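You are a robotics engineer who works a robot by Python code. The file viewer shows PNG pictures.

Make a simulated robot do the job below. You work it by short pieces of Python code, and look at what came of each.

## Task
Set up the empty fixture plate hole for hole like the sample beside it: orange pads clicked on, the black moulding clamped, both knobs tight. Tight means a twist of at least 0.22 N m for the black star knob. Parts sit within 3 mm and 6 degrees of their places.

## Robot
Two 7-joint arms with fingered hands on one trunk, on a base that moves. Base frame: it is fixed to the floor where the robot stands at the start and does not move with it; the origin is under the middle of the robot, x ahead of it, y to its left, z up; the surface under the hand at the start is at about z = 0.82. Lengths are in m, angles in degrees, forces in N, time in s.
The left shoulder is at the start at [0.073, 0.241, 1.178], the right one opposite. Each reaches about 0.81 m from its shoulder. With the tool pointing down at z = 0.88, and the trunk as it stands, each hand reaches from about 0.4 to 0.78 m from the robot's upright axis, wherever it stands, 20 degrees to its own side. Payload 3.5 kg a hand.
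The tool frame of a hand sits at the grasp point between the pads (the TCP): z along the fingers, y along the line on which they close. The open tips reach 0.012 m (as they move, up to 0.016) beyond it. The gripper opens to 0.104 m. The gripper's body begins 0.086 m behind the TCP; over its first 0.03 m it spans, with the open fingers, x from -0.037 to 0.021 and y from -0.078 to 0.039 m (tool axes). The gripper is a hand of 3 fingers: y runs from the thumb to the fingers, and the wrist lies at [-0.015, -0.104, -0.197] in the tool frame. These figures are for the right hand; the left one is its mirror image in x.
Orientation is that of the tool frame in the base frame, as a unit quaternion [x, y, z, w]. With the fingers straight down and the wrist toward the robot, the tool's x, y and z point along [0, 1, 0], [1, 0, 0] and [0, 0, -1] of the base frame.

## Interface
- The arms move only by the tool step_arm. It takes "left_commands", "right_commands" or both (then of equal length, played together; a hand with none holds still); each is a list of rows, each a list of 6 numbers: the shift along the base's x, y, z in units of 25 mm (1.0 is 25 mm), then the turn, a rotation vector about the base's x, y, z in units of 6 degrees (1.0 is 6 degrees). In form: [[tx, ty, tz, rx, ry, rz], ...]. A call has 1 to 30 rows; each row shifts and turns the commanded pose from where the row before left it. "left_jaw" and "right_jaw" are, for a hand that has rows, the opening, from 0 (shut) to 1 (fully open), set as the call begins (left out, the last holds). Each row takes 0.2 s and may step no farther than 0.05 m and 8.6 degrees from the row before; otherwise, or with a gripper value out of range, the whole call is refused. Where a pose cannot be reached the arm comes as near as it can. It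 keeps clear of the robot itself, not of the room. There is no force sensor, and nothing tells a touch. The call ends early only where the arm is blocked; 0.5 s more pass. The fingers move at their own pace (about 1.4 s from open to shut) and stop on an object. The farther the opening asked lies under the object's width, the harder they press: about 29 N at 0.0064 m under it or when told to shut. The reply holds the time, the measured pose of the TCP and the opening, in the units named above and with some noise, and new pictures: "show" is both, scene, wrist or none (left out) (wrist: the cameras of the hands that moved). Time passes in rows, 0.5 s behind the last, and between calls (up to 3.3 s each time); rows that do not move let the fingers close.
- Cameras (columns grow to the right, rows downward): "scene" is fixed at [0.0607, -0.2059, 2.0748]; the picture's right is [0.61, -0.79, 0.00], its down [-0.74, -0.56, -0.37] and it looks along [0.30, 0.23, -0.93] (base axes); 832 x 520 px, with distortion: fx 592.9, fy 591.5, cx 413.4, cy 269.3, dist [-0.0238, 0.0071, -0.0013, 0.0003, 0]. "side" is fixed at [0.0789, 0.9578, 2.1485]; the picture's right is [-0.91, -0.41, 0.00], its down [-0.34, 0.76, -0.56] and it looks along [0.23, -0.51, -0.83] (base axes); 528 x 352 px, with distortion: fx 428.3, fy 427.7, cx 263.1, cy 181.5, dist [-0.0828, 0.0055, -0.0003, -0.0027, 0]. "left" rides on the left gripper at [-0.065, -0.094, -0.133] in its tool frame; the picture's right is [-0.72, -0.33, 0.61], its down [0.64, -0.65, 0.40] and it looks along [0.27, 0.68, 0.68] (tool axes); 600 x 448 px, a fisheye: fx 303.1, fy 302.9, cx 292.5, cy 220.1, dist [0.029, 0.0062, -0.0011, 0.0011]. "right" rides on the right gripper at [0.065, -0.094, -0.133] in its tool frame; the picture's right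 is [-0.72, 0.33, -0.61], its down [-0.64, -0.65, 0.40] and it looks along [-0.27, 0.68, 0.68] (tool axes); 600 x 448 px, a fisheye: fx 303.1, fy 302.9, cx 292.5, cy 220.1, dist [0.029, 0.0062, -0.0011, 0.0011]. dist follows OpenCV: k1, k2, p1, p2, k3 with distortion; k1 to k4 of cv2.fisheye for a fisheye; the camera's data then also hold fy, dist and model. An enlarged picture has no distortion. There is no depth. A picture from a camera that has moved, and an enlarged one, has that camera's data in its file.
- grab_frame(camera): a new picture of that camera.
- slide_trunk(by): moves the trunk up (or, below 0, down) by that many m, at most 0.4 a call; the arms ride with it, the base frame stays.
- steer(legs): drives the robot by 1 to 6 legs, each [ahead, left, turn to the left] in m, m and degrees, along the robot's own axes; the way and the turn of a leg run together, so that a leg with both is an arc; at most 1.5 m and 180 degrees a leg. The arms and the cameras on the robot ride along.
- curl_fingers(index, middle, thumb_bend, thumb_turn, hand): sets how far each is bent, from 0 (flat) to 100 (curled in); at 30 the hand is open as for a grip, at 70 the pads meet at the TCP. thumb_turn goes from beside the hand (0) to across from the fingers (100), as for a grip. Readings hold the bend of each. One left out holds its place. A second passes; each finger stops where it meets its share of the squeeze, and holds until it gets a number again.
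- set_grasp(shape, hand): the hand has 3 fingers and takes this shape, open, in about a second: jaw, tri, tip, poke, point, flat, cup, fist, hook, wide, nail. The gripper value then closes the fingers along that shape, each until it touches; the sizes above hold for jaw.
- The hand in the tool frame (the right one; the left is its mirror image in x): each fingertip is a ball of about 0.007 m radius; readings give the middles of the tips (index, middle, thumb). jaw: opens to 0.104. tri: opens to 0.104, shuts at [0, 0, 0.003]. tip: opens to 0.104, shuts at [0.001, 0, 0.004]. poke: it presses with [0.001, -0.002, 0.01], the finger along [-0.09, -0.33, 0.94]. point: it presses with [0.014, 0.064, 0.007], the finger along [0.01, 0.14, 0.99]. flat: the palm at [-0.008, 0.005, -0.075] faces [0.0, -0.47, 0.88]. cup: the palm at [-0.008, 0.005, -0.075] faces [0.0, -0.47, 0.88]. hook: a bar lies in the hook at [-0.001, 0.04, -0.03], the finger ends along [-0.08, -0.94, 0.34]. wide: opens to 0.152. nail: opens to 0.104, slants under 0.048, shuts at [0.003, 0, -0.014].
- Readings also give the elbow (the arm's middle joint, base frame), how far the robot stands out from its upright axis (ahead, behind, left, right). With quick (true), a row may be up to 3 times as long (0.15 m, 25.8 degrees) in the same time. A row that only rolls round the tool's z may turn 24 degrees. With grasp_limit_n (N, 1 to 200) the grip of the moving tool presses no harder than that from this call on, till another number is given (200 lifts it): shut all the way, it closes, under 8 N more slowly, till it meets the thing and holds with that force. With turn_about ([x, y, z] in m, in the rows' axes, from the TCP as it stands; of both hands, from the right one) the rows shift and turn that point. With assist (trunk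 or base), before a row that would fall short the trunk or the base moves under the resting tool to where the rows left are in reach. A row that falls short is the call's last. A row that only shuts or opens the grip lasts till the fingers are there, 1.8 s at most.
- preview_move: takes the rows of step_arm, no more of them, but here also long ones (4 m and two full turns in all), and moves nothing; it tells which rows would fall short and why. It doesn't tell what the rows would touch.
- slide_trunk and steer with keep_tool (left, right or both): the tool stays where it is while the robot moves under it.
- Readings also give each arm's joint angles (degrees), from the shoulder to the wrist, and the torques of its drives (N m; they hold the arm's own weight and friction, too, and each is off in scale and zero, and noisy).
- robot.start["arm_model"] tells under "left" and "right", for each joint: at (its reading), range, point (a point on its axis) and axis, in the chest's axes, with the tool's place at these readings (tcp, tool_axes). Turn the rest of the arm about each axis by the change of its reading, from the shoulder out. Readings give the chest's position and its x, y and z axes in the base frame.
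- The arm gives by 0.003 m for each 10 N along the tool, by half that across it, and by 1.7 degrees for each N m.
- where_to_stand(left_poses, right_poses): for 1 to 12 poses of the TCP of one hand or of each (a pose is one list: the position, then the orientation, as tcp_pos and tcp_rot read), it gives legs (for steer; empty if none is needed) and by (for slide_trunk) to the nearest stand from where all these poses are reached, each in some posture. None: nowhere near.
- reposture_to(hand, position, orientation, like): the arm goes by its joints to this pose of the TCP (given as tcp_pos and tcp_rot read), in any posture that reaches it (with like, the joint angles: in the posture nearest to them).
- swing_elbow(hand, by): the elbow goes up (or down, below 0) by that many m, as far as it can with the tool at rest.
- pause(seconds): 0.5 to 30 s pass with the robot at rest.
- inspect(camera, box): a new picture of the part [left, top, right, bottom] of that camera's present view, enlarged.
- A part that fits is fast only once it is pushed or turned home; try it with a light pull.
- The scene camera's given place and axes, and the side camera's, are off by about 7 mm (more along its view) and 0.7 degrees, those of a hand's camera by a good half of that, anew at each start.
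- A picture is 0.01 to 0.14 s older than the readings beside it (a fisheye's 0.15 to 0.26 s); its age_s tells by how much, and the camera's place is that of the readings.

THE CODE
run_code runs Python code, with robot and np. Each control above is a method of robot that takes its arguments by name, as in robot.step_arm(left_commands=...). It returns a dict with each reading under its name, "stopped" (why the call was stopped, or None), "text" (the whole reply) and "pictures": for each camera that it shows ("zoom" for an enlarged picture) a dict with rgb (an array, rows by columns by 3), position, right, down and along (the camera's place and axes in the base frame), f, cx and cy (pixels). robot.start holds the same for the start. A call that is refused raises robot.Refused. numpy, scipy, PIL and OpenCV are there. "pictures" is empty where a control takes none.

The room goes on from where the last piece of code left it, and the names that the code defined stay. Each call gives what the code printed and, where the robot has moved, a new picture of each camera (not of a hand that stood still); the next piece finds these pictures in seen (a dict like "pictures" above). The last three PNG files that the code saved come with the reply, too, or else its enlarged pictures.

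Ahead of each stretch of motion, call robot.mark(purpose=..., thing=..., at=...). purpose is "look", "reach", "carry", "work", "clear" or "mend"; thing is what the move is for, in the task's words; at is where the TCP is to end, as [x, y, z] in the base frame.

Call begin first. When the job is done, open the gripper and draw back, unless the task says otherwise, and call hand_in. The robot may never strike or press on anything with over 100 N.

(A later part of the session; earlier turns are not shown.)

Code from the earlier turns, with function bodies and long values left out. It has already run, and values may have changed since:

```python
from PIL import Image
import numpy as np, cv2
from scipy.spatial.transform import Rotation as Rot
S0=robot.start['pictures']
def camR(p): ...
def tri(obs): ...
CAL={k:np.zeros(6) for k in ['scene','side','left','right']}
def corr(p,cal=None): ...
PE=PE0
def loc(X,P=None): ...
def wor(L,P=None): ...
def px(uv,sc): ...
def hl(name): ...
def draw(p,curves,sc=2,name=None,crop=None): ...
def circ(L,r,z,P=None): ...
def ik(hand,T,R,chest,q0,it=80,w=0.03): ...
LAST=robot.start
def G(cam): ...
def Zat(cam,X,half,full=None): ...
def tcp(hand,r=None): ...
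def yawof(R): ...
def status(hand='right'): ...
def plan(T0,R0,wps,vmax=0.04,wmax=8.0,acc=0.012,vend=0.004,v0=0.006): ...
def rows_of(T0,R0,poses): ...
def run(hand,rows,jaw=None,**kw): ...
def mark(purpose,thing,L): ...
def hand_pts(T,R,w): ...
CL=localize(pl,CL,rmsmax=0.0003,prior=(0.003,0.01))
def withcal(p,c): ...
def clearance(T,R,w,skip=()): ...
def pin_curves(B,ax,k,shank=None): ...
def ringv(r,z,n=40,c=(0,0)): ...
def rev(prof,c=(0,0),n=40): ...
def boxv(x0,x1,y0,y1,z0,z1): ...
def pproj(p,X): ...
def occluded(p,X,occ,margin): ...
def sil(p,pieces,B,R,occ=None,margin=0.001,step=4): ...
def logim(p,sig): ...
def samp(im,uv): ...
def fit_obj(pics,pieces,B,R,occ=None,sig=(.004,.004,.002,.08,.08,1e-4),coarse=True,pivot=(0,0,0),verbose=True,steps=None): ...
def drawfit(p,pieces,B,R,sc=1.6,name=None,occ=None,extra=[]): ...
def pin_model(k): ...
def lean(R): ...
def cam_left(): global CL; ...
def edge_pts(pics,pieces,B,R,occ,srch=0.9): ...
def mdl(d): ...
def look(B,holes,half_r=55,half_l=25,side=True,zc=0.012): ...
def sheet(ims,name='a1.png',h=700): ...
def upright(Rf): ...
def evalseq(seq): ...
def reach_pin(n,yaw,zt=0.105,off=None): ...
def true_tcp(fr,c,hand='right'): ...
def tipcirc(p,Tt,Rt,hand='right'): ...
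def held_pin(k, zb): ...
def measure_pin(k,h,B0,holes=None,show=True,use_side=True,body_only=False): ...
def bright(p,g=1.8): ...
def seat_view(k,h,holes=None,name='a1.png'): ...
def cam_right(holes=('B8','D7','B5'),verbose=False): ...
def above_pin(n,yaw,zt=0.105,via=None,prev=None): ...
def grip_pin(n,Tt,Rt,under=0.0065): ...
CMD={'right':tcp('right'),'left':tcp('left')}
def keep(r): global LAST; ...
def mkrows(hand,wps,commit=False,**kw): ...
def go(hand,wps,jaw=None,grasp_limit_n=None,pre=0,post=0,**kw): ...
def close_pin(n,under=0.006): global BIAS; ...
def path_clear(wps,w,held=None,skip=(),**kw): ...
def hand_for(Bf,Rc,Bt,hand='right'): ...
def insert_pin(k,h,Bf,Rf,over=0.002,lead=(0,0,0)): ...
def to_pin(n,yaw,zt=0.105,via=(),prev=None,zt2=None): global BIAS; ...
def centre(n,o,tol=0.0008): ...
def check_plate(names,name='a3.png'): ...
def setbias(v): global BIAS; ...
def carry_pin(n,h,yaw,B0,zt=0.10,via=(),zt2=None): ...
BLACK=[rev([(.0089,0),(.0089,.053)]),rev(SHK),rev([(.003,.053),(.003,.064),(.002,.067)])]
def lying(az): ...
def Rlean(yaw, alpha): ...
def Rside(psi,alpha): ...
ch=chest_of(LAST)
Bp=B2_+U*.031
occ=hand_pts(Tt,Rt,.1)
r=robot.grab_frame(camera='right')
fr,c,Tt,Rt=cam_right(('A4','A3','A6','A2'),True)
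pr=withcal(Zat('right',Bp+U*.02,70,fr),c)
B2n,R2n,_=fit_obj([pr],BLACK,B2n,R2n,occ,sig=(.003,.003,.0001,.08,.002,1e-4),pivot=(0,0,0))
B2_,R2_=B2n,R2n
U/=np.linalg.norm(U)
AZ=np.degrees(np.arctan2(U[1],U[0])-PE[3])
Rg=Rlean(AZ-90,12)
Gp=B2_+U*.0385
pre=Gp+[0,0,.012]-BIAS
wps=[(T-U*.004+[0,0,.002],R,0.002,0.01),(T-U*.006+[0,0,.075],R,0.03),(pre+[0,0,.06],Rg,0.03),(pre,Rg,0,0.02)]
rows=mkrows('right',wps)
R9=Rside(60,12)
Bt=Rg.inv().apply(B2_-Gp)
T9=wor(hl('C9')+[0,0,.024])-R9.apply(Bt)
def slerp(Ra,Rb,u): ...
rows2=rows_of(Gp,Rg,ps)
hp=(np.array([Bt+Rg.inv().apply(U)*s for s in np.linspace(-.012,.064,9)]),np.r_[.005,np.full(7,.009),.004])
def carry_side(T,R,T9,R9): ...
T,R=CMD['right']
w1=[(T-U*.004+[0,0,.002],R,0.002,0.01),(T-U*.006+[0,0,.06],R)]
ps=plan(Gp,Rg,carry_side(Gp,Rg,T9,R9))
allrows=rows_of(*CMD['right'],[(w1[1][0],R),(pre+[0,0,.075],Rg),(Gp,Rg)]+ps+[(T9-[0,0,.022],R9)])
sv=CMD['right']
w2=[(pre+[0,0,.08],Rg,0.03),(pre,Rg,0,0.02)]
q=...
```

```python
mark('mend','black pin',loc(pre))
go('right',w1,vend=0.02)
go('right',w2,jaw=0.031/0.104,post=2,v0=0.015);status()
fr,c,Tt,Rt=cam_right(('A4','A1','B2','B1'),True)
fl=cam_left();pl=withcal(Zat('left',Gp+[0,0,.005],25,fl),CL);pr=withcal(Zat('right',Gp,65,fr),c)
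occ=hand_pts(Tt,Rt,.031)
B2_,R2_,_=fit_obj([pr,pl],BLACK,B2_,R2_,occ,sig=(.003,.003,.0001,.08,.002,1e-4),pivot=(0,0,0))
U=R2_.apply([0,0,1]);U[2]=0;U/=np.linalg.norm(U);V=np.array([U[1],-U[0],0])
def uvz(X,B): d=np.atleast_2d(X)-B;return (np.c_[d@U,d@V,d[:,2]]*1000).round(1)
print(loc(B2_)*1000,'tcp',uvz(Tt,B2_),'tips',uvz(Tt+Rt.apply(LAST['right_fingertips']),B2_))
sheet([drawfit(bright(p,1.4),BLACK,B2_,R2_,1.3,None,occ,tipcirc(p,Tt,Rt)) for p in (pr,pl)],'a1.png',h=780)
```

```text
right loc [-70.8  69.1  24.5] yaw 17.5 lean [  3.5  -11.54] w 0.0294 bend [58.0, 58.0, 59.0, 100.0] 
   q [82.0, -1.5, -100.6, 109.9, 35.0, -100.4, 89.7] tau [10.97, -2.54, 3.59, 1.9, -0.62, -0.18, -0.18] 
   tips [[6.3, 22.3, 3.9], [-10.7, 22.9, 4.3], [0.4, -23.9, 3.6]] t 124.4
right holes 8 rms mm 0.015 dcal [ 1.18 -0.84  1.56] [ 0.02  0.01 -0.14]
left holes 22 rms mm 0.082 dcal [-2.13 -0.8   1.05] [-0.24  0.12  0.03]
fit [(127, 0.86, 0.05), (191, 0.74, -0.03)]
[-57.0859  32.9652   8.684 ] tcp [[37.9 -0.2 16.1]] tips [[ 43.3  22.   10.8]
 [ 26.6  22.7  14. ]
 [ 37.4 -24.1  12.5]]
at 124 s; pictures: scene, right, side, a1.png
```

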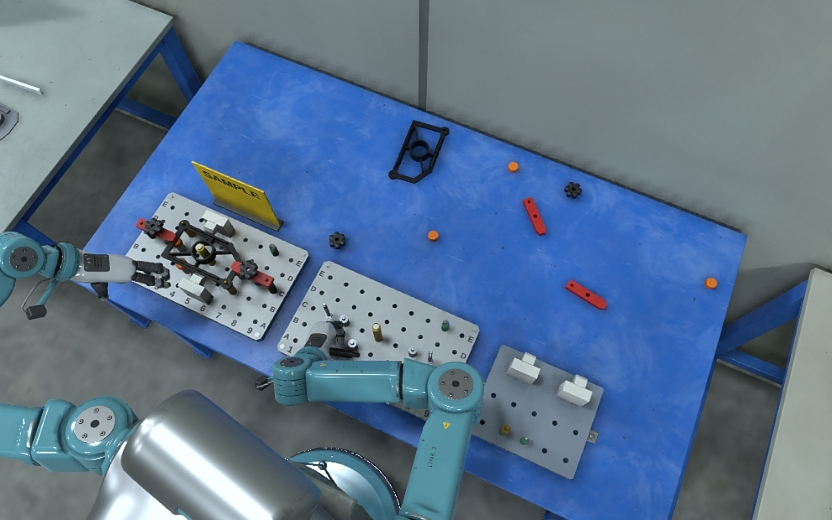

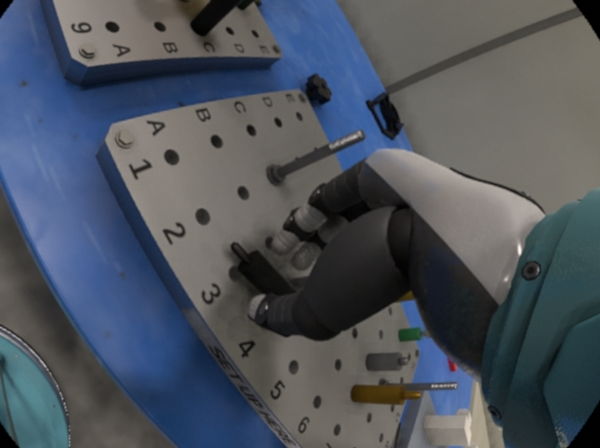

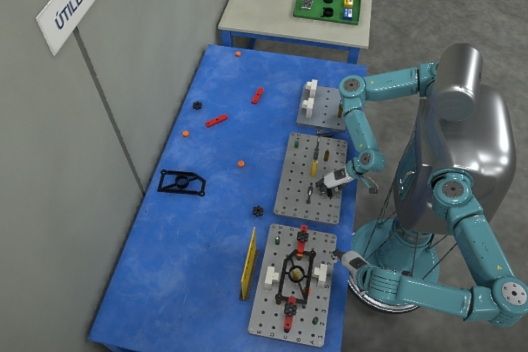

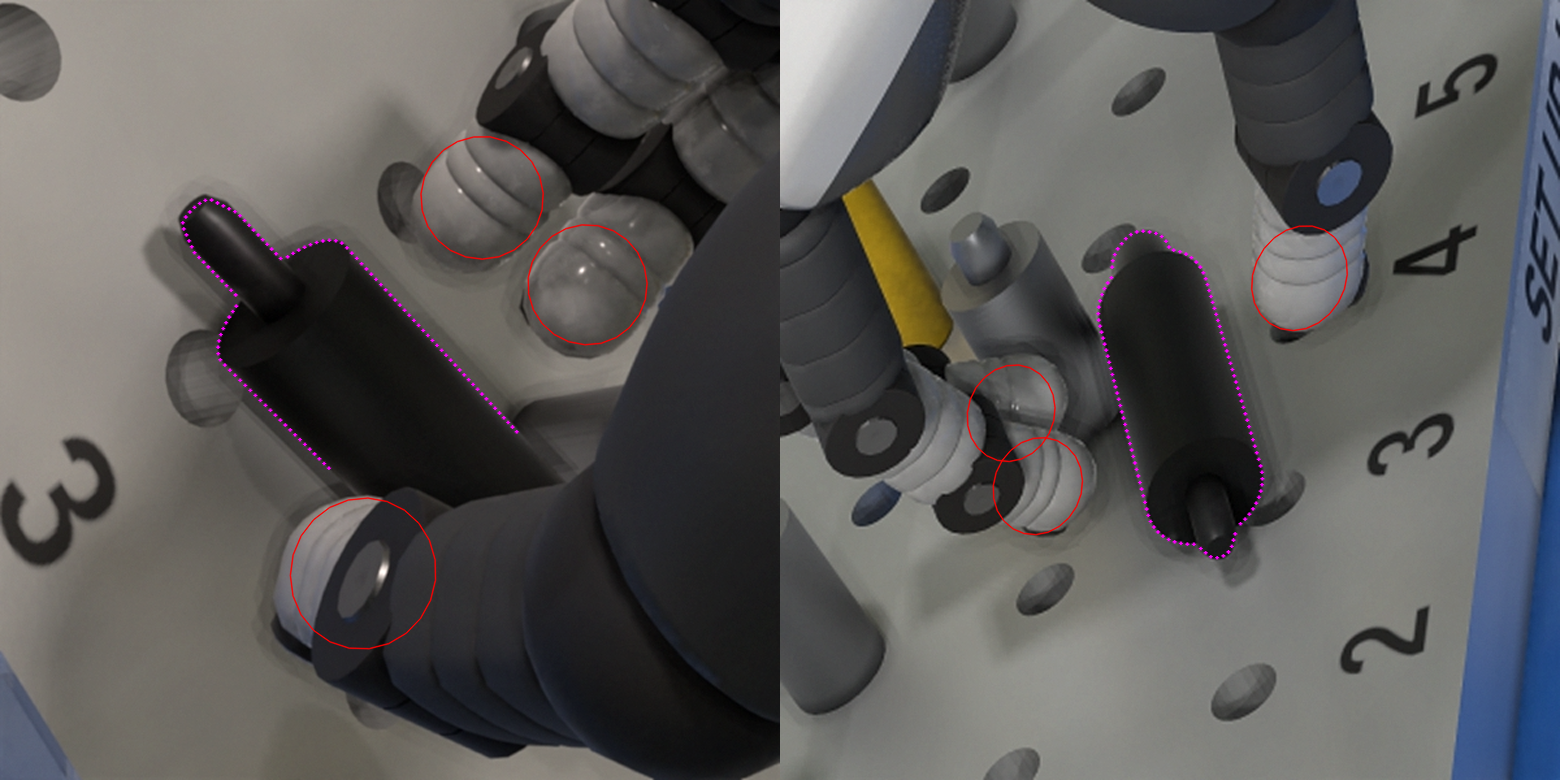

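```python
T,R=CMD['right']
Tn=T+V*.0013+U*.0005-[0,0,.0124]
mark('mend','black pin',loc(Tn));go('right',[(Tn,R,0,0.005)],v0=0.004,vend=0.002,post=2);status()
def look_lying():
    fr,c,Tt,Rt=cam_right(('A4','A1','B2','B1'),True)
    fl=cam_left();pl=withcal(Zat('left',Gp+[0,0,.0],25,fl),CL);pr=withcal(Zat('right',Tt,55,fr),c)
    return pr,pl,Tt,Rt
pr,pl,Tt,Rt=look_lying()
print('tcp',uvz(Tt,B2_),'tips',uvz(Tt+Rt.apply(LAST['right_fingertips']),B2_))
sheet([drawfit(bright(p,1.4),BLACK,B2_,R2_,1.3,None,hand_pts(Tt,Rt,.03),tipcirc(p,Tt,Rt)) for p in (pr,pl)],'a1.png',h=780)
```

```text
right loc [-69.8  69.3  14. ] yaw 17.7 lean [  3.75 -11.44] w 0.0301 bend [59.0, 58.0, 58.0, 100.0] 
   q [80.9, -1.7, -101.8, 108.6, 33.5, -99.2, 89.9] tau [9.18, -2.24, 2.29, 1.65, -0.09, -0.08, -0.14] 
   tips [[5.7, 21.3, 3.3], [-10.7, 22.9, 4.3], [0.4, -23.9, 3.6]] t 125.5
right holes 8 rms mm 0.010 dcal [2.27 0.61 0.32] [-0.01 -0.08 -0.13]
left holes 15 rms mm 0.068 dcal [-2.13 -0.99  0.7 ] [-0.24  0.1   0.03]
tcp [[36.7 -0.8  6.5]] tips [[ 41.8  20.4   2.1]
 [ 25.6  22.1   4.6]
 [ 36.1 -24.7   2.9]]
at 126 s; pictures: scene, right, side, a1.png
```

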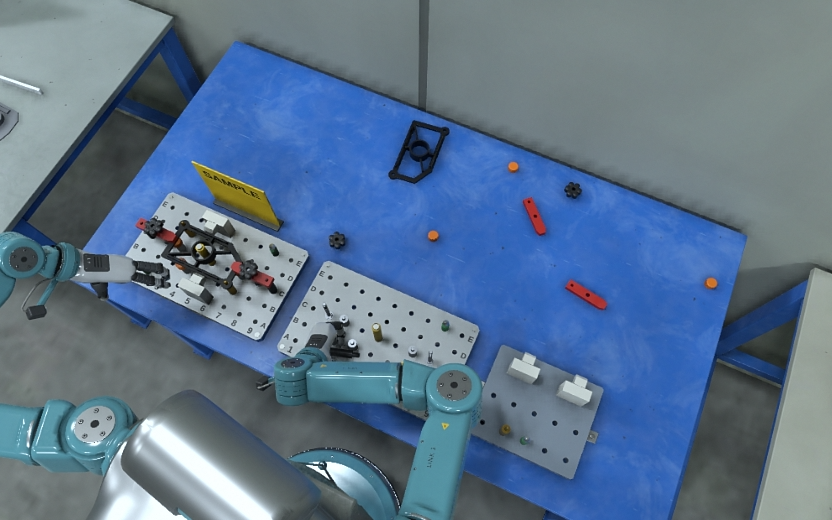

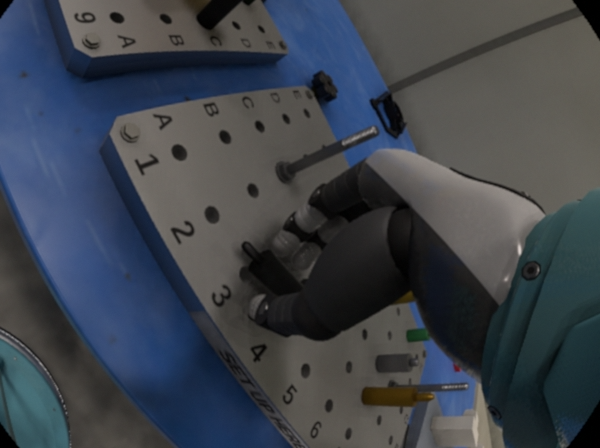

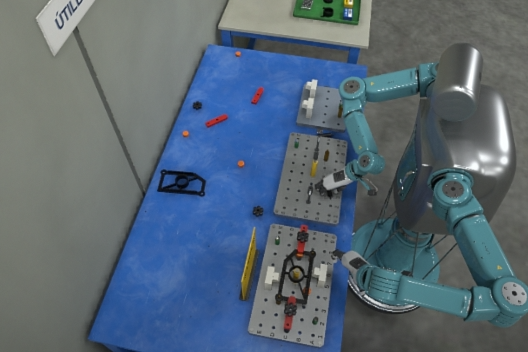

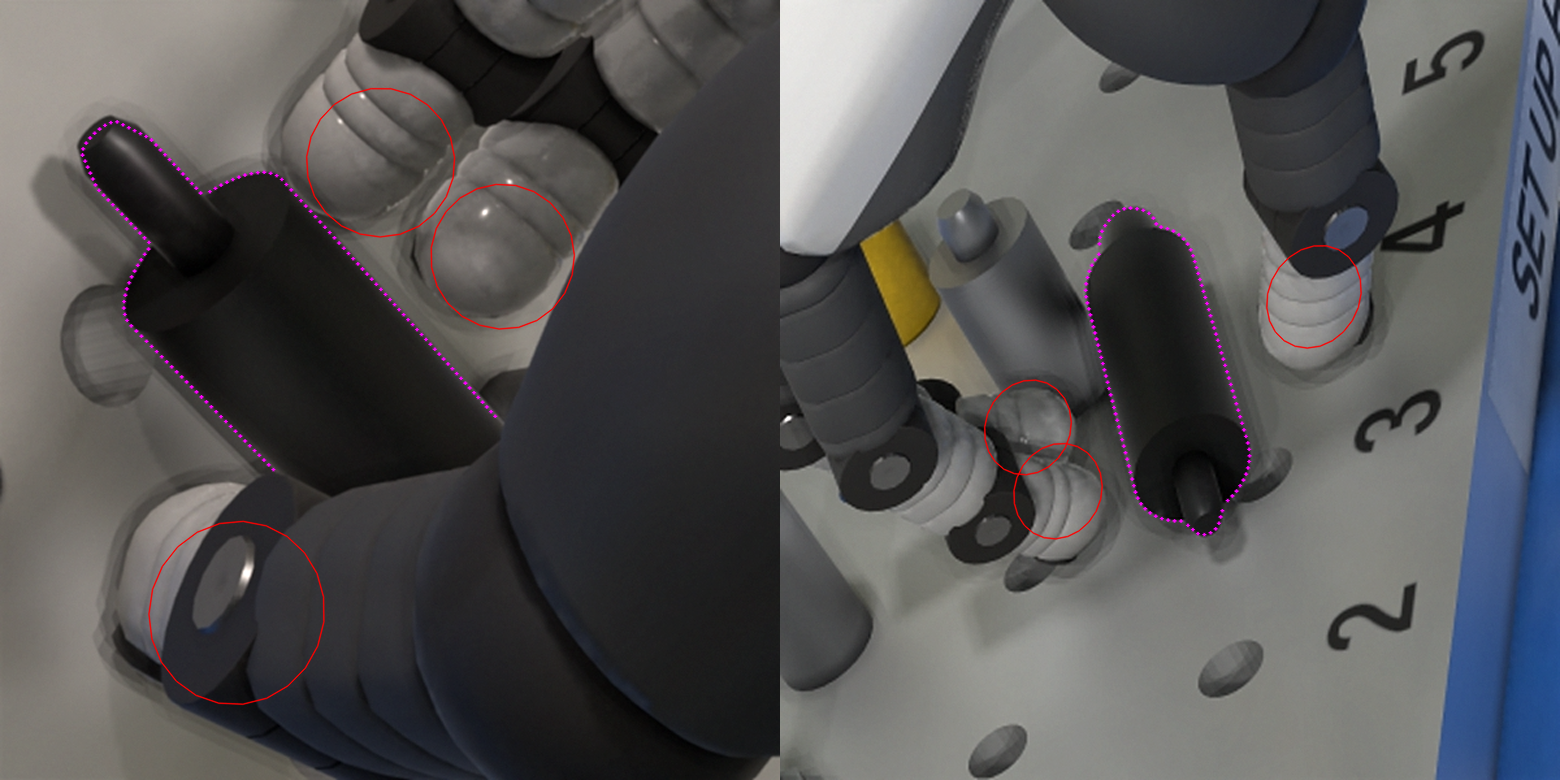

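```python
for n,a,b in [('index',(349,151),(1060-780,517)),('middle',(480,252),(1028-780,437))]:
    X,res=tri([(pr,px(a,1.3)),(pl,px(b,1.3))]);print(n,uvz(X,B2_),res*1000,'tool',(Rt.inv().apply(X-Tt)*1000).round(1))
T,R=tcp('right')
fr=G('right');print('cam in tool (reading)',(R.inv().apply(fr['position']-T)*1000).round(1))
p=Zat('scene',Gp,70);pd=Zat('side',Gp,44)
sheet([draw(bright(pd,1.4),tipcirc(corr(pd),Tt,Rt),2.2),],'a1.png',h=780)
pz=withcal(Zat('left',Gp+[0,0,-.004],25),CL);im=draw(bright(pz,1.7),[circ(hl('B3'),.0052,0)],3);Image.fromarray(im[700:1500,300:1600]).save('a2.png')
```

```text
index [[42.9 21.9 -1.7]] [0.0916 0.0916] tool [ 7.5 22.8  6.8]
middle [[26.3 22.5  2.9]] [0.5441 0.5441] tool [-9.6 23.3  5.8]
cam in tool (reading) [  68.3  -93.1 -131.4]
at 126 s; pictures: a1.png, a2.png
```

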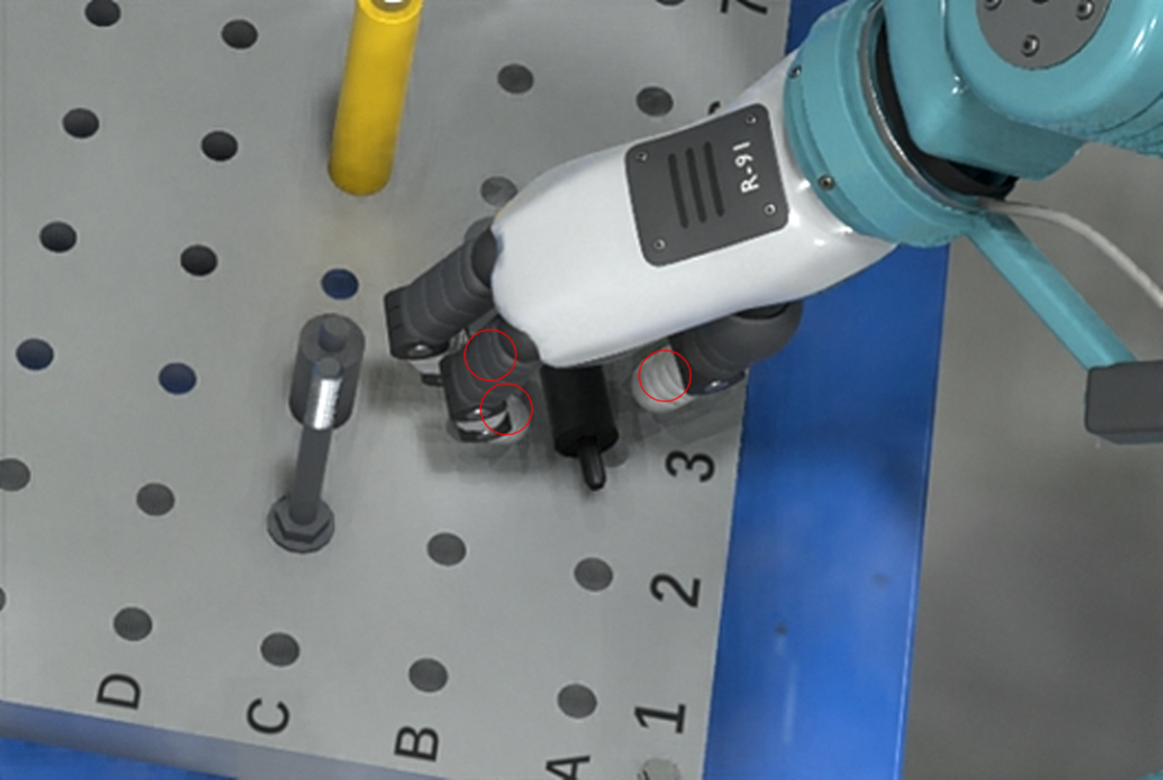

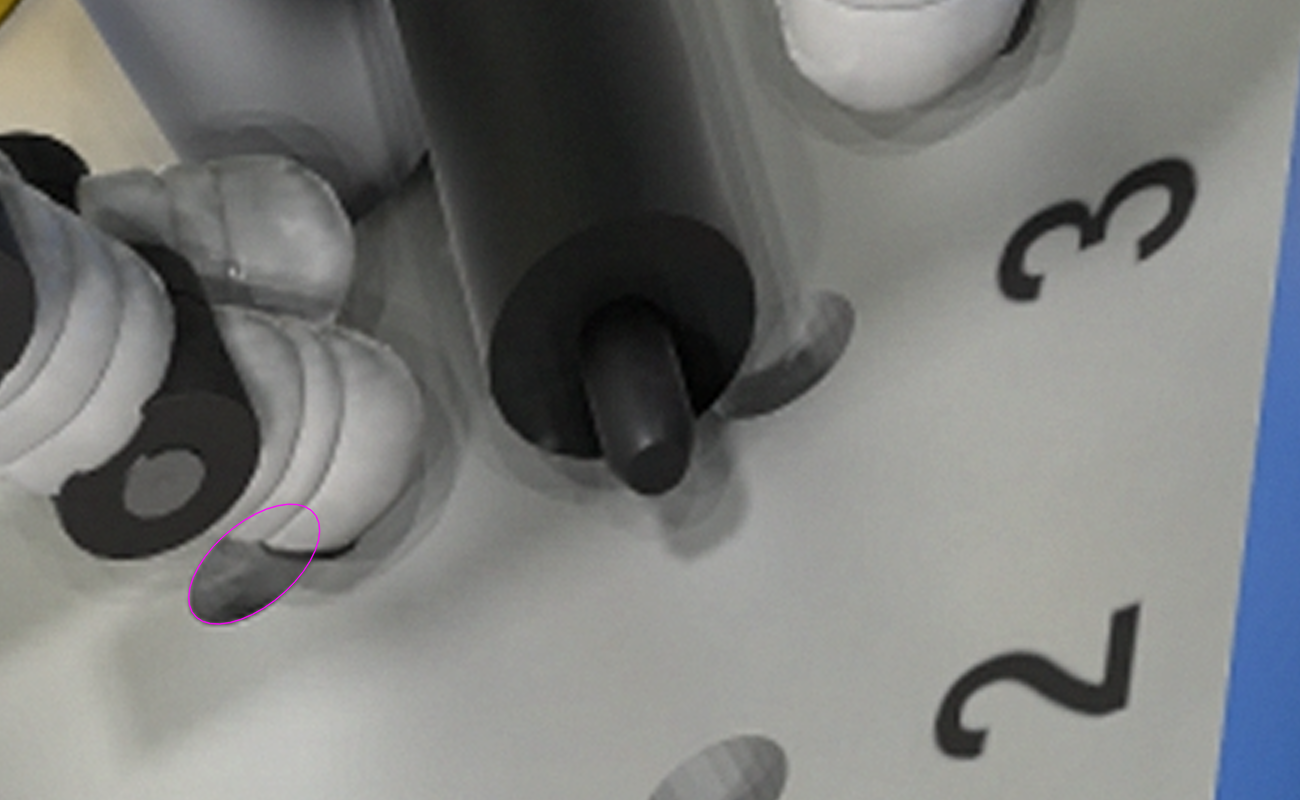

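```python
MOUNT={'right':(np.array([.0653,-.0943,-.1326]),Rot.from_quat(robot.start['right_tcp_rot']).inv()*Rot.from_matrix(camR(S0['right']))),
       'left':(np.array([-.065,-.0946,-.133]),Rot.from_quat(robot.start['left_tcp_rot']).inv()*Rot.from_matrix(camR(S0['left'])))}
def true_tcp(fr,c,hand='right'):
    qt=corr(fr,{hand:c});Rt=Rot.from_matrix(camR(qt));d=CAL[hand]
    Rn=Rt*Rot.from_rotvec(d[3:]).inv();pn=qt['position']-Rn.apply(d[:3])
    R=Rn*MOUNT[hand][1].inv();return pn-R.apply(MOUNT[hand][0]),R
T,R=CMD['right']
mark('mend','black pin',loc(T)+[0,0,.0012])
go('right',[(T+[0,0,.0012],R)])
run('right',[[0.]*6],jaw=0.0,grasp_limit_n=6);status()
pr,pl,Tt,Rt=look_lying()
T,R=tcp('right');print('cam in tool (reading)',(R.inv().apply(G('right')['position']-T)*1000).round(1))
occ=hand_pts(Tt,Rt,.018)
Bf,Rf,_=fit_obj([pr,pl],BLACK,B2_,R2_,occ,sig=(.002,.002,.001,.04,.04,1e-4),pivot=(0,0,.035))
print('pin',loc(Bf)*1000,'tcp',uvz(Tt,Bf),'tips',uvz(Tt+Rt.apply(LAST['right_fingertips']),Bf))
sheet([drawfit(bright(p,1.4),BLACK,Bf,Rf,1.3,None,occ,tipcirc(p,Tt,Rt)) for p in (pr,pl)],'a1.png',h=780)
```

```text
right loc [-70.   69.3  14.1] yaw 17.6 lean [  3.58 -11.45] w 0.0139 bend [65.0, 65.0, 65.0, 100.0] 
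   q [80.9, -1.7, -101.7, 108.6, 33.7, -99.2, 89.7] tau [9.83, -3.35, 3.0, 1.77, -0.53, -0.21, -0.17] 
   tips [[6.2, 14.6, 4.4], [-10.8, 13.6, 4.0], [0.2, -15.1, 3.2]] t 127.4
right holes 8 rms mm 0.012 dcal [ 1.35 -0.5   1.06] [-0.03  0.06  0.05]
left holes 19 rms mm 0.082 dcal [-2.13 -0.85  0.83] [-0.25  0.1   0.03]
cam in tool (reading) [  66.9  -93.7 -132.3]
fit [(100, 0.84, 0.02), (153, 0.67, -0.0)]
pin [-57.5269  32.5278   8.6047] tcp [[39.5  0.8  5.1]] tips [[ 44.7  15.3  -0.6]
 [ 28.2  14.4   3.4]
 [ 38.9 -14.4   2. ]]
at 127 s; pictures: scene, right, side, a1.png
```

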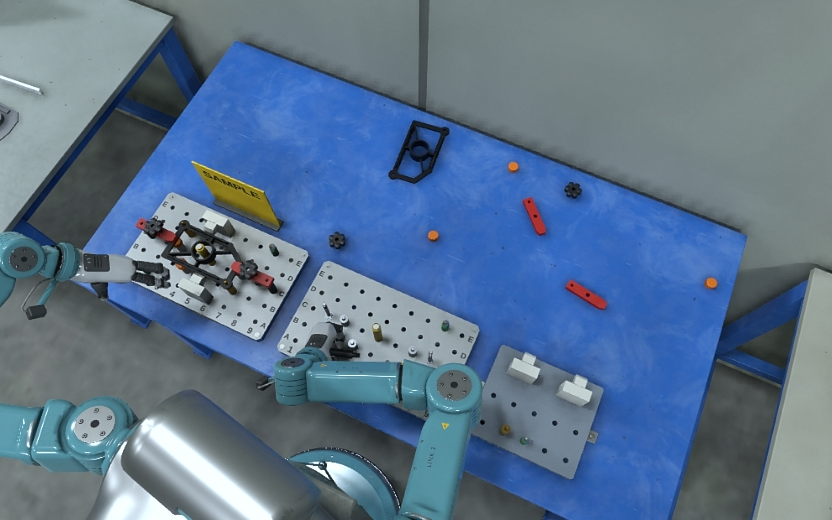

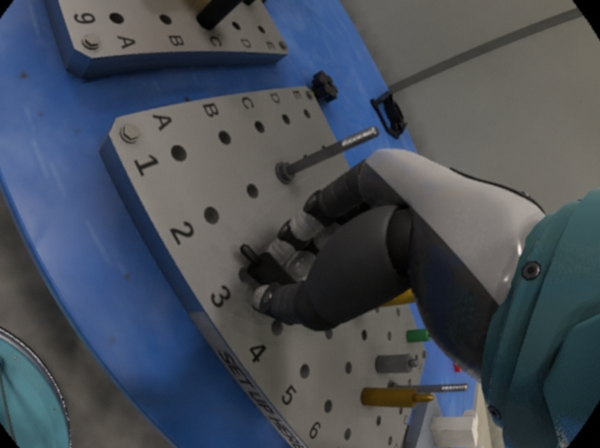

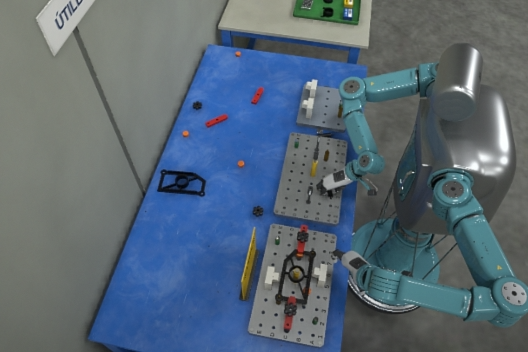

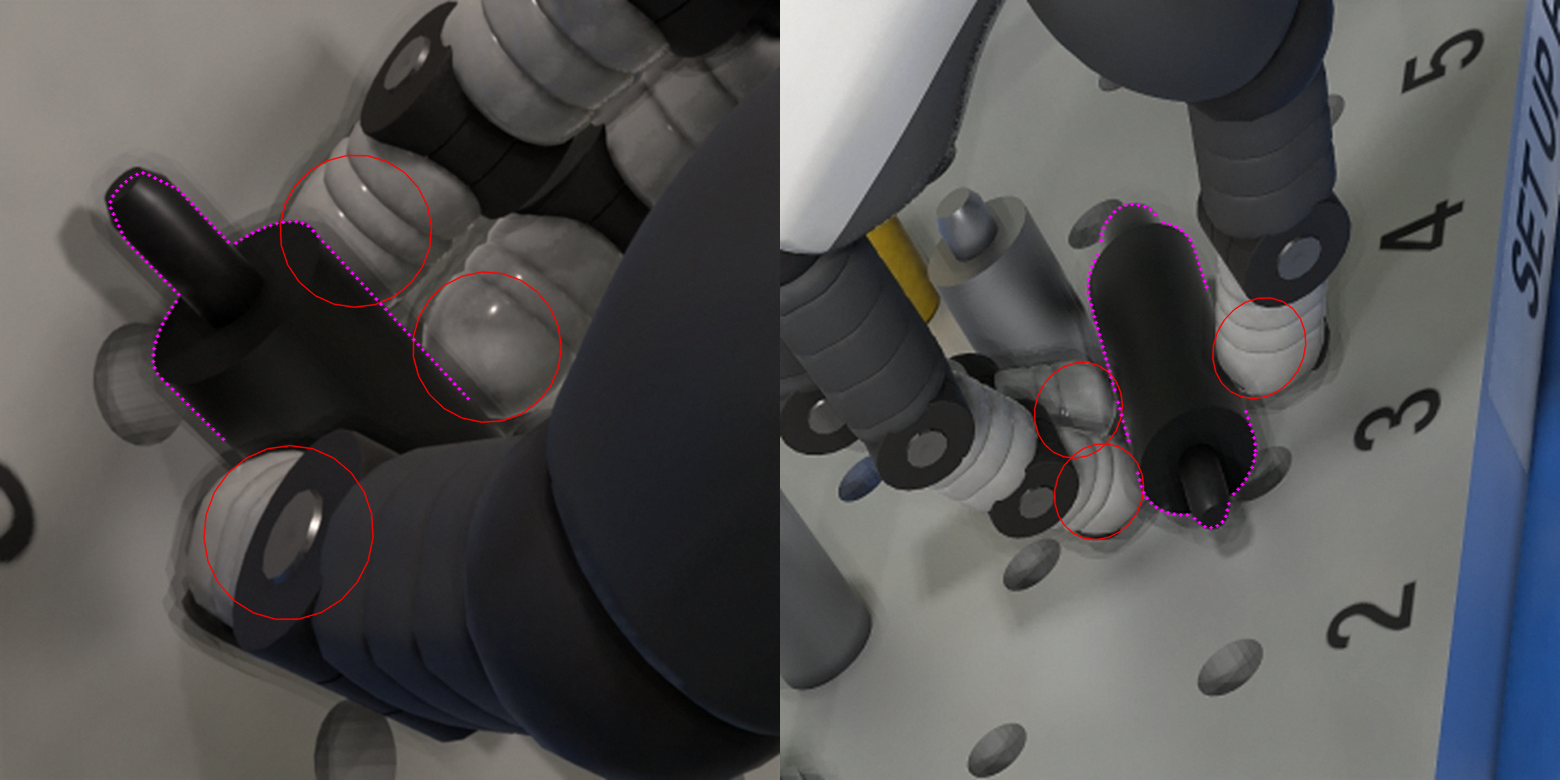

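```python
def pin_in_tool(Bf,Rf,Tt,Rt,s=.038):
    return (Rt.inv().apply(Bf+Rf.apply([0,0,s])-Tt)*1000).round(1),np.degrees(Rt.inv().apply(Rf.apply([0,0,1]))).round(1)
print('before',pin_in_tool(Bf,Rf,Tt,Rt))
T,R=CMD['right']
mark('mend','black pin',loc(T)+[0,0,.012])
go('right',[(T-[0,0,.0018],R)],post=1)
pr,pl,Tt,Rt=look_lying();occ=hand_pts(Tt,Rt,.018)
Bf,Rf,_=fit_obj([pr,pl],BLACK,Bf,Rf,occ,sig=(.002,.002,.001,.04,.04,1e-4),pivot=(0,0,.035))
print('pressed',pin_in_tool(Bf,Rf,Tt,Rt),loc(Bf)*1000,'tips',uvz(Tt+Rt.apply(LAST['right_fingertips']),Bf))
rel=(Rt.inv().apply(Bf-Tt),Rt.inv()*Rf)
go('right',[(T+[0,0,.012],R,0,0.007)],v0=0.005,vend=0.005,post=1);status()
pr,pl,Tt,Rt=look_lying();occ=hand_pts(Tt,Rt,.018)
Bf,Rf,_=fit_obj([pr,pl],BLACK,Tt+Rt.apply(rel[0]),Rt*rel[1],occ,sig=(.002,.002,.002,.06,.06,1e-4),pivot=(0,0,.035))
print('lifted',pin_in_tool(Bf,Rf,Tt,Rt),loc(Bf)*1000,loc(Bf+Rf.apply([0,0,.053]))*1000)
sheet([drawfit(bright(p,1.4),BLACK,Bf,Rf,1.3,None,occ,tipcirc(p,Tt,Rt)) for p in (pr,pl)],'a1.png',h=780)
```

```text
before (array([-0.4, -1.2,  5.3]), array([ 56. ,  -0.3, -12. ]))
right holes 9 rms mm 0.005 dcal [0.84 0.57 0.87] [ 0.01 -0.09 -0.05]
left holes 19 rms mm 0.094 dcal [-2.25 -0.72  1.05] [-0.24  0.13  0.02]
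fit [(104, 0.85, 0.02), (151, 0.7, 0.01)]
pressed (array([-0.4, -0.3,  4.4]), array([ 56. ,   1. , -11.9])) [-57.8388  32.5648   8.8496] tips [[ 44.5  15.3  -1.5]
 [ 28.   14.4   2.5]
 [ 38.7 -14.4   1.1]]
right loc [-68.7  69.9  24.6] yaw 17.6 lean [  3.58 -11.45] w 0.0137 bend [65.0, 65.0, 64.0, 100.0] 
   q [82.6, -1.7, -100.7, 109.6, 35.5, -100.1, 89.8] tau [11.41, -3.24, 3.93, 1.82, -0.73, -0.29, -0.21] 
   tips [[6.2, 14.6, 4.4], [-10.6, 12.7, 3.8], [1.1, -14.3, 3.6]] t 129.2
right holes 9 rms mm 0.005 dcal [-0.06 -0.44  2.45] [-0.   -0.04  0.04]
left holes 30 rms mm 0.089 dcal [-2.1  -0.81  0.94] [-0.23  0.12  0.02]
fit [(98, 0.82, 0.03), (123, 0.85, -0.03)]
lifted (array([ 0.3, -0.3,  5.5]), array([ 52.4,   2.6, -23. ])) [-59.5063  33.5772  11.4859] [-72.8827  83.7396  22.1539]
at 129 s; pictures: scene, right, side, a1.png
```

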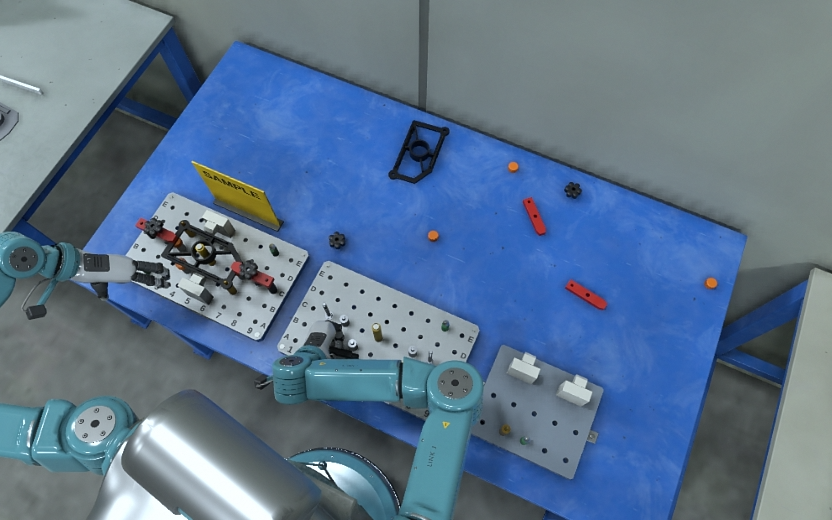

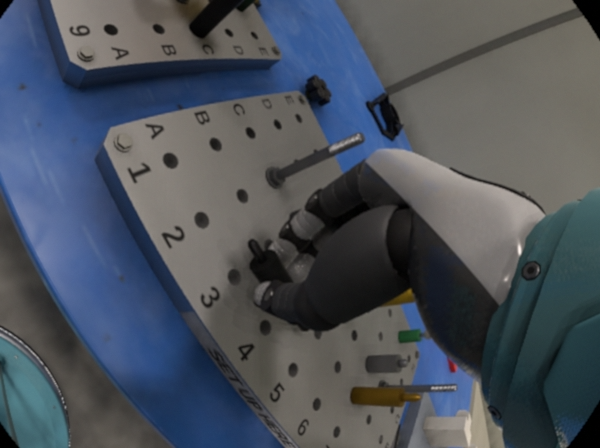

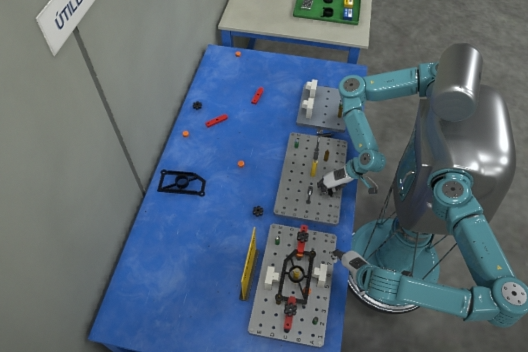

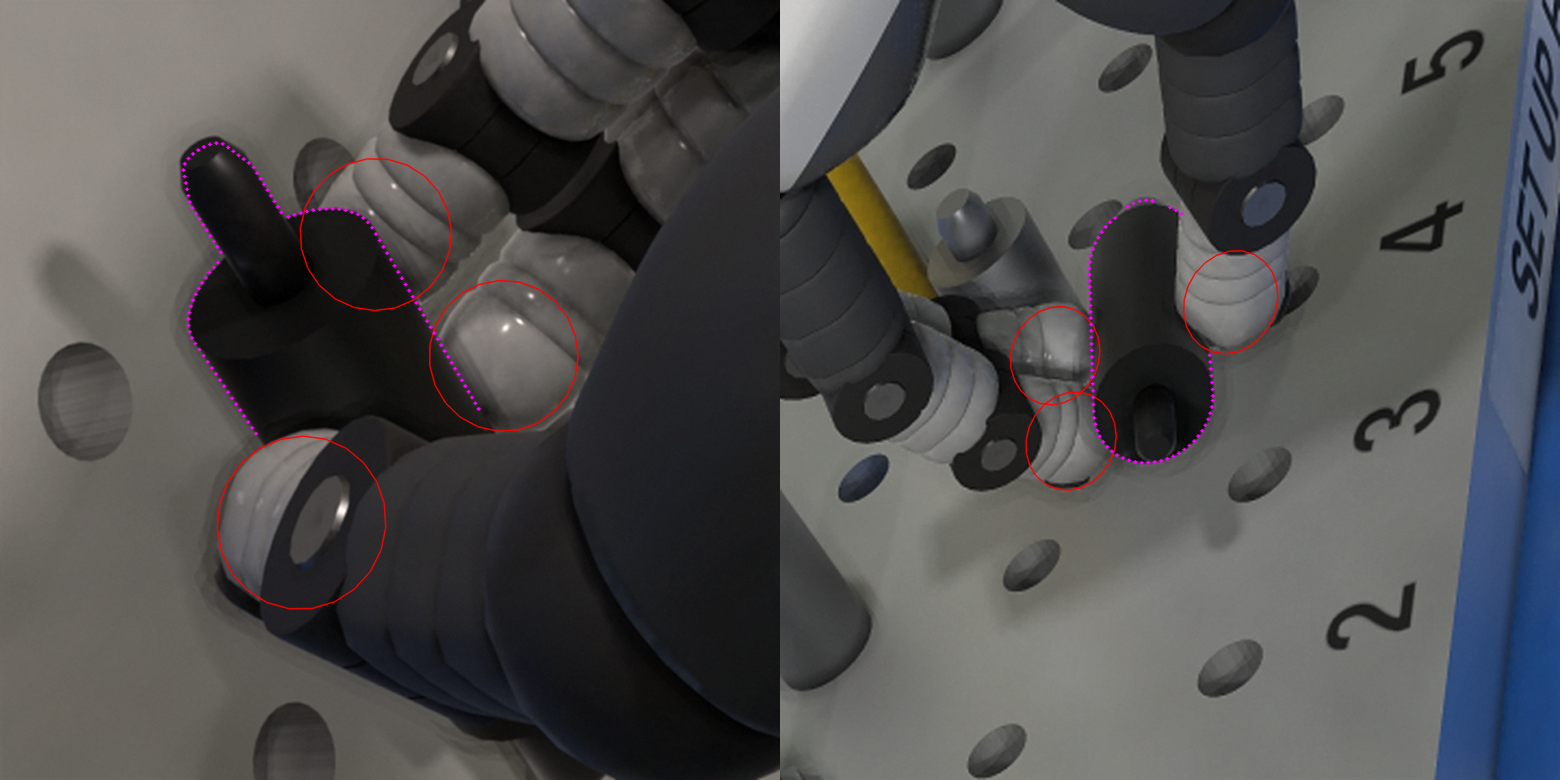

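```python
mark('mend','black pin',loc(CMD['right'][0]))
r=keep(robot.curl_fingers(index=74,middle=54,thumb_bend=74,hand='right'));status()
def track(Bf,Rf,sig=(.002,.002,.002,.1,.1,1e-4),name='a1.png',holes=('A4','A1','B2','B1'),s=.041,half=60,side=False,zc=.025):
    fr,c,Tt,Rt=cam_right(holes);C=Bf+Rf.apply([0,0,zc])
    fl=cam_left();pl=withcal(Zat('left',C,28,fl),CL);pr=withcal(Zat('right',C,half,fr),c);ps=[pr,pl]
    if side:ps.append(withcal(Zat('side',C,44),CAL['side']))
    P,rr=hand_pts(Tt,Rt,.018);occ=(P,rr)
    Bf,Rf,_=fit_obj(ps,BLACK,Bf,Rf,occ,sig=sig,pivot=(0,0,s))
    tp=np.array(LAST['right_fingertips']);mid=(tp[0]+tp[2])/2;ax=Rt.inv().apply(Rf.apply([0,0,1]));b=Rt.inv().apply(Bf-Tt);sm=(mid-b)@ax;off=b+ax*sm-mid
    print('base',(loc(Bf)*1000).round(1),'elev %.1f'%np.degrees(np.arcsin(Rf.apply([0,0,1])[2])),'lean',lean(Rf).round(1),'pinch s %.1f'%(sm*1000),'axis-pinch (tool)',(off*1000).round(1))
    sheet([drawfit(bright(p,1.4),BLACK,Bf,Rf,1.3,None,occ,tipcirc(p,Tt,Rt)) for p in ps[:2]],name,h=780)
    return Bf,Rf,Tt,Rt
Bf,Rf,Tt,Rt=track(Bf,Rf)
```

```text
right loc [-68.8  69.8  24.8] yaw 17.6 lean [  3.58 -11.45] w 0.0148 bend [65.0, 62.0, 67.0, 100.0] 
   q [82.6, -1.8, -100.7, 109.6, 35.6, -100.2, 89.9] tau [10.92, -3.67, 3.91, 1.3, -0.82, -0.18, -0.17] 
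   tips [[6.5, 13.0, 3.8], [-11.5, 17.7, 4.0], [-1.5, -15.4, 3.2]] t 130.1
left holes 31 rms mm 0.085 dcal [-2.09 -0.79  1.  ] [-0.24  0.11  0.02]
fit [(94, 0.82, 0.02), (118, 0.96, -0.02)]
base [-56.6  34.8   8.2] elev 15.1 lean [-19.5  51.7] pinch s 41.4 axis-pinch (tool) [1.1 0.3 2. ]
at 130 s; pictures: scene, side, a1.png
```

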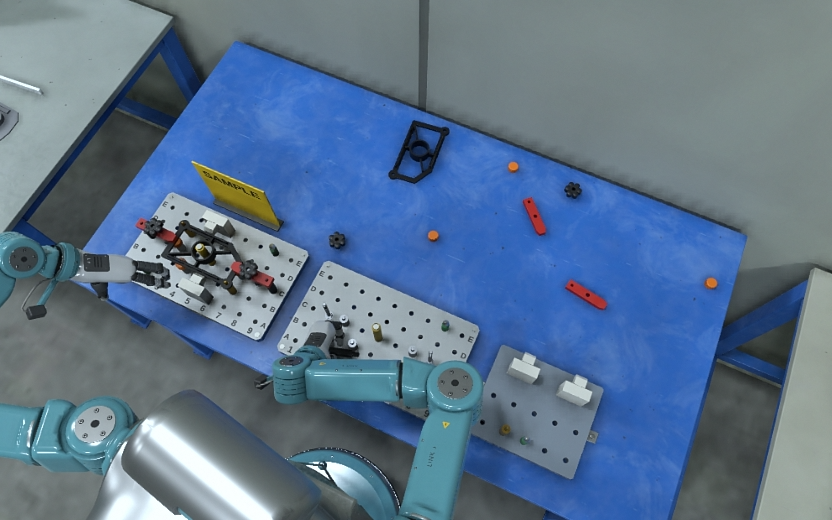

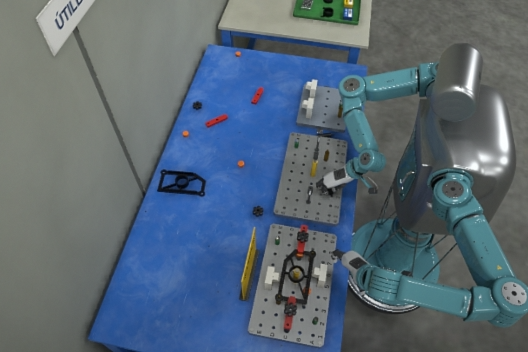

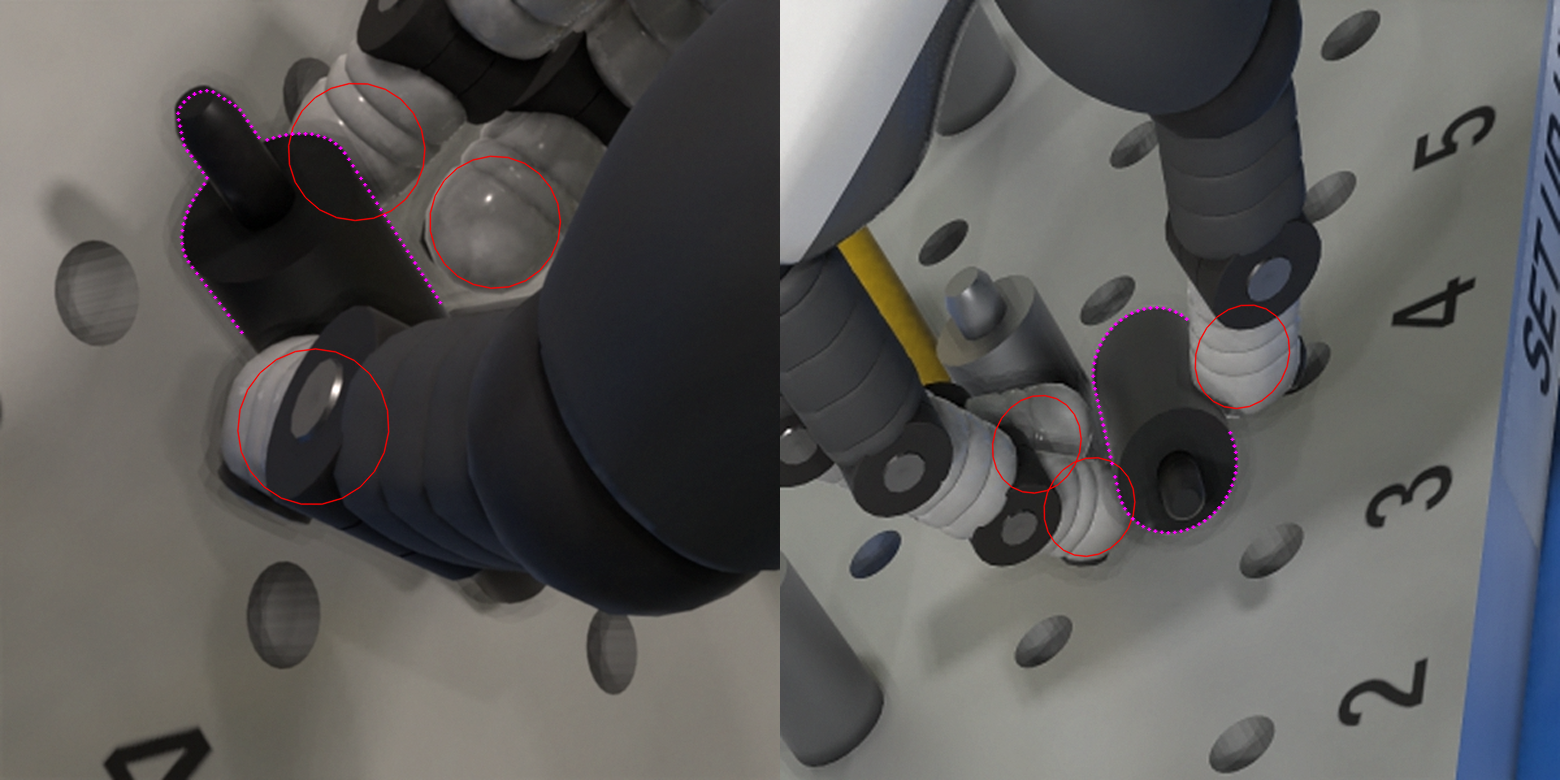

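```python
T,R=CMD['right'];U=Rf.apply([0,0,1]);U[2]=0;U/=np.linalg.norm(U);V=np.array([U[1],-U[0],0])
Rn=Rlean(yawof(R),4)
Tn=T-[0,0,.0148]+U*.0012
mark('mend','black pin',loc(Tn));go('right',[(Tn,Rn,0,0.006)],v0=0.004,vend=0.002,post=1);status()
pv=Bf+Rf.apply([0,0,.041]);pv[2]=PE[2]+.0089;Rl=lying(np.degrees(np.arctan2(U[1],U[0])-PE[3]))
Bf,Rf,Tt,Rt=track(pv-Rl.apply([0,0,.041]),Rl)
print('tips z',loc(Tt+Rt.apply(LAST['right_fingertips']))[:,2]*1000)
```

```text
right loc [-70.3  71.3  13.3] yaw 17.4 lean [ 1.13 -3.68] w 0.0148 bend [65.0, 59.0, 67.0, 100.0] 
   q [79.6, 3.8, -100.0, 112.5, 31.7, -93.1, 92.2] tau [9.74, -3.12, 2.6, 1.32, -0.36, 0.01, -0.15] 
   tips [[6.5, 13.0, 3.8], [-11.1, 21.0, 4.0], [-2.3, -15.4, 3.6]] t 132.2
left holes 25 rms mm 0.102 dcal [-2.05 -0.66  1.  ] [-0.23  0.1   0.02]
fit [(108, 0.74, 0.01), (152, 0.65, -0.0)]
base [-56.2  34.2   8.4] elev 0.2 lean [-19.2  54. ] pinch s 41.2 axis-pinch (tool) [ 0.   0.3 -0. ]
tips z [8.1166 9.0474 9.0412]
at 132 s; pictures: scene, right, side, a1.png
```

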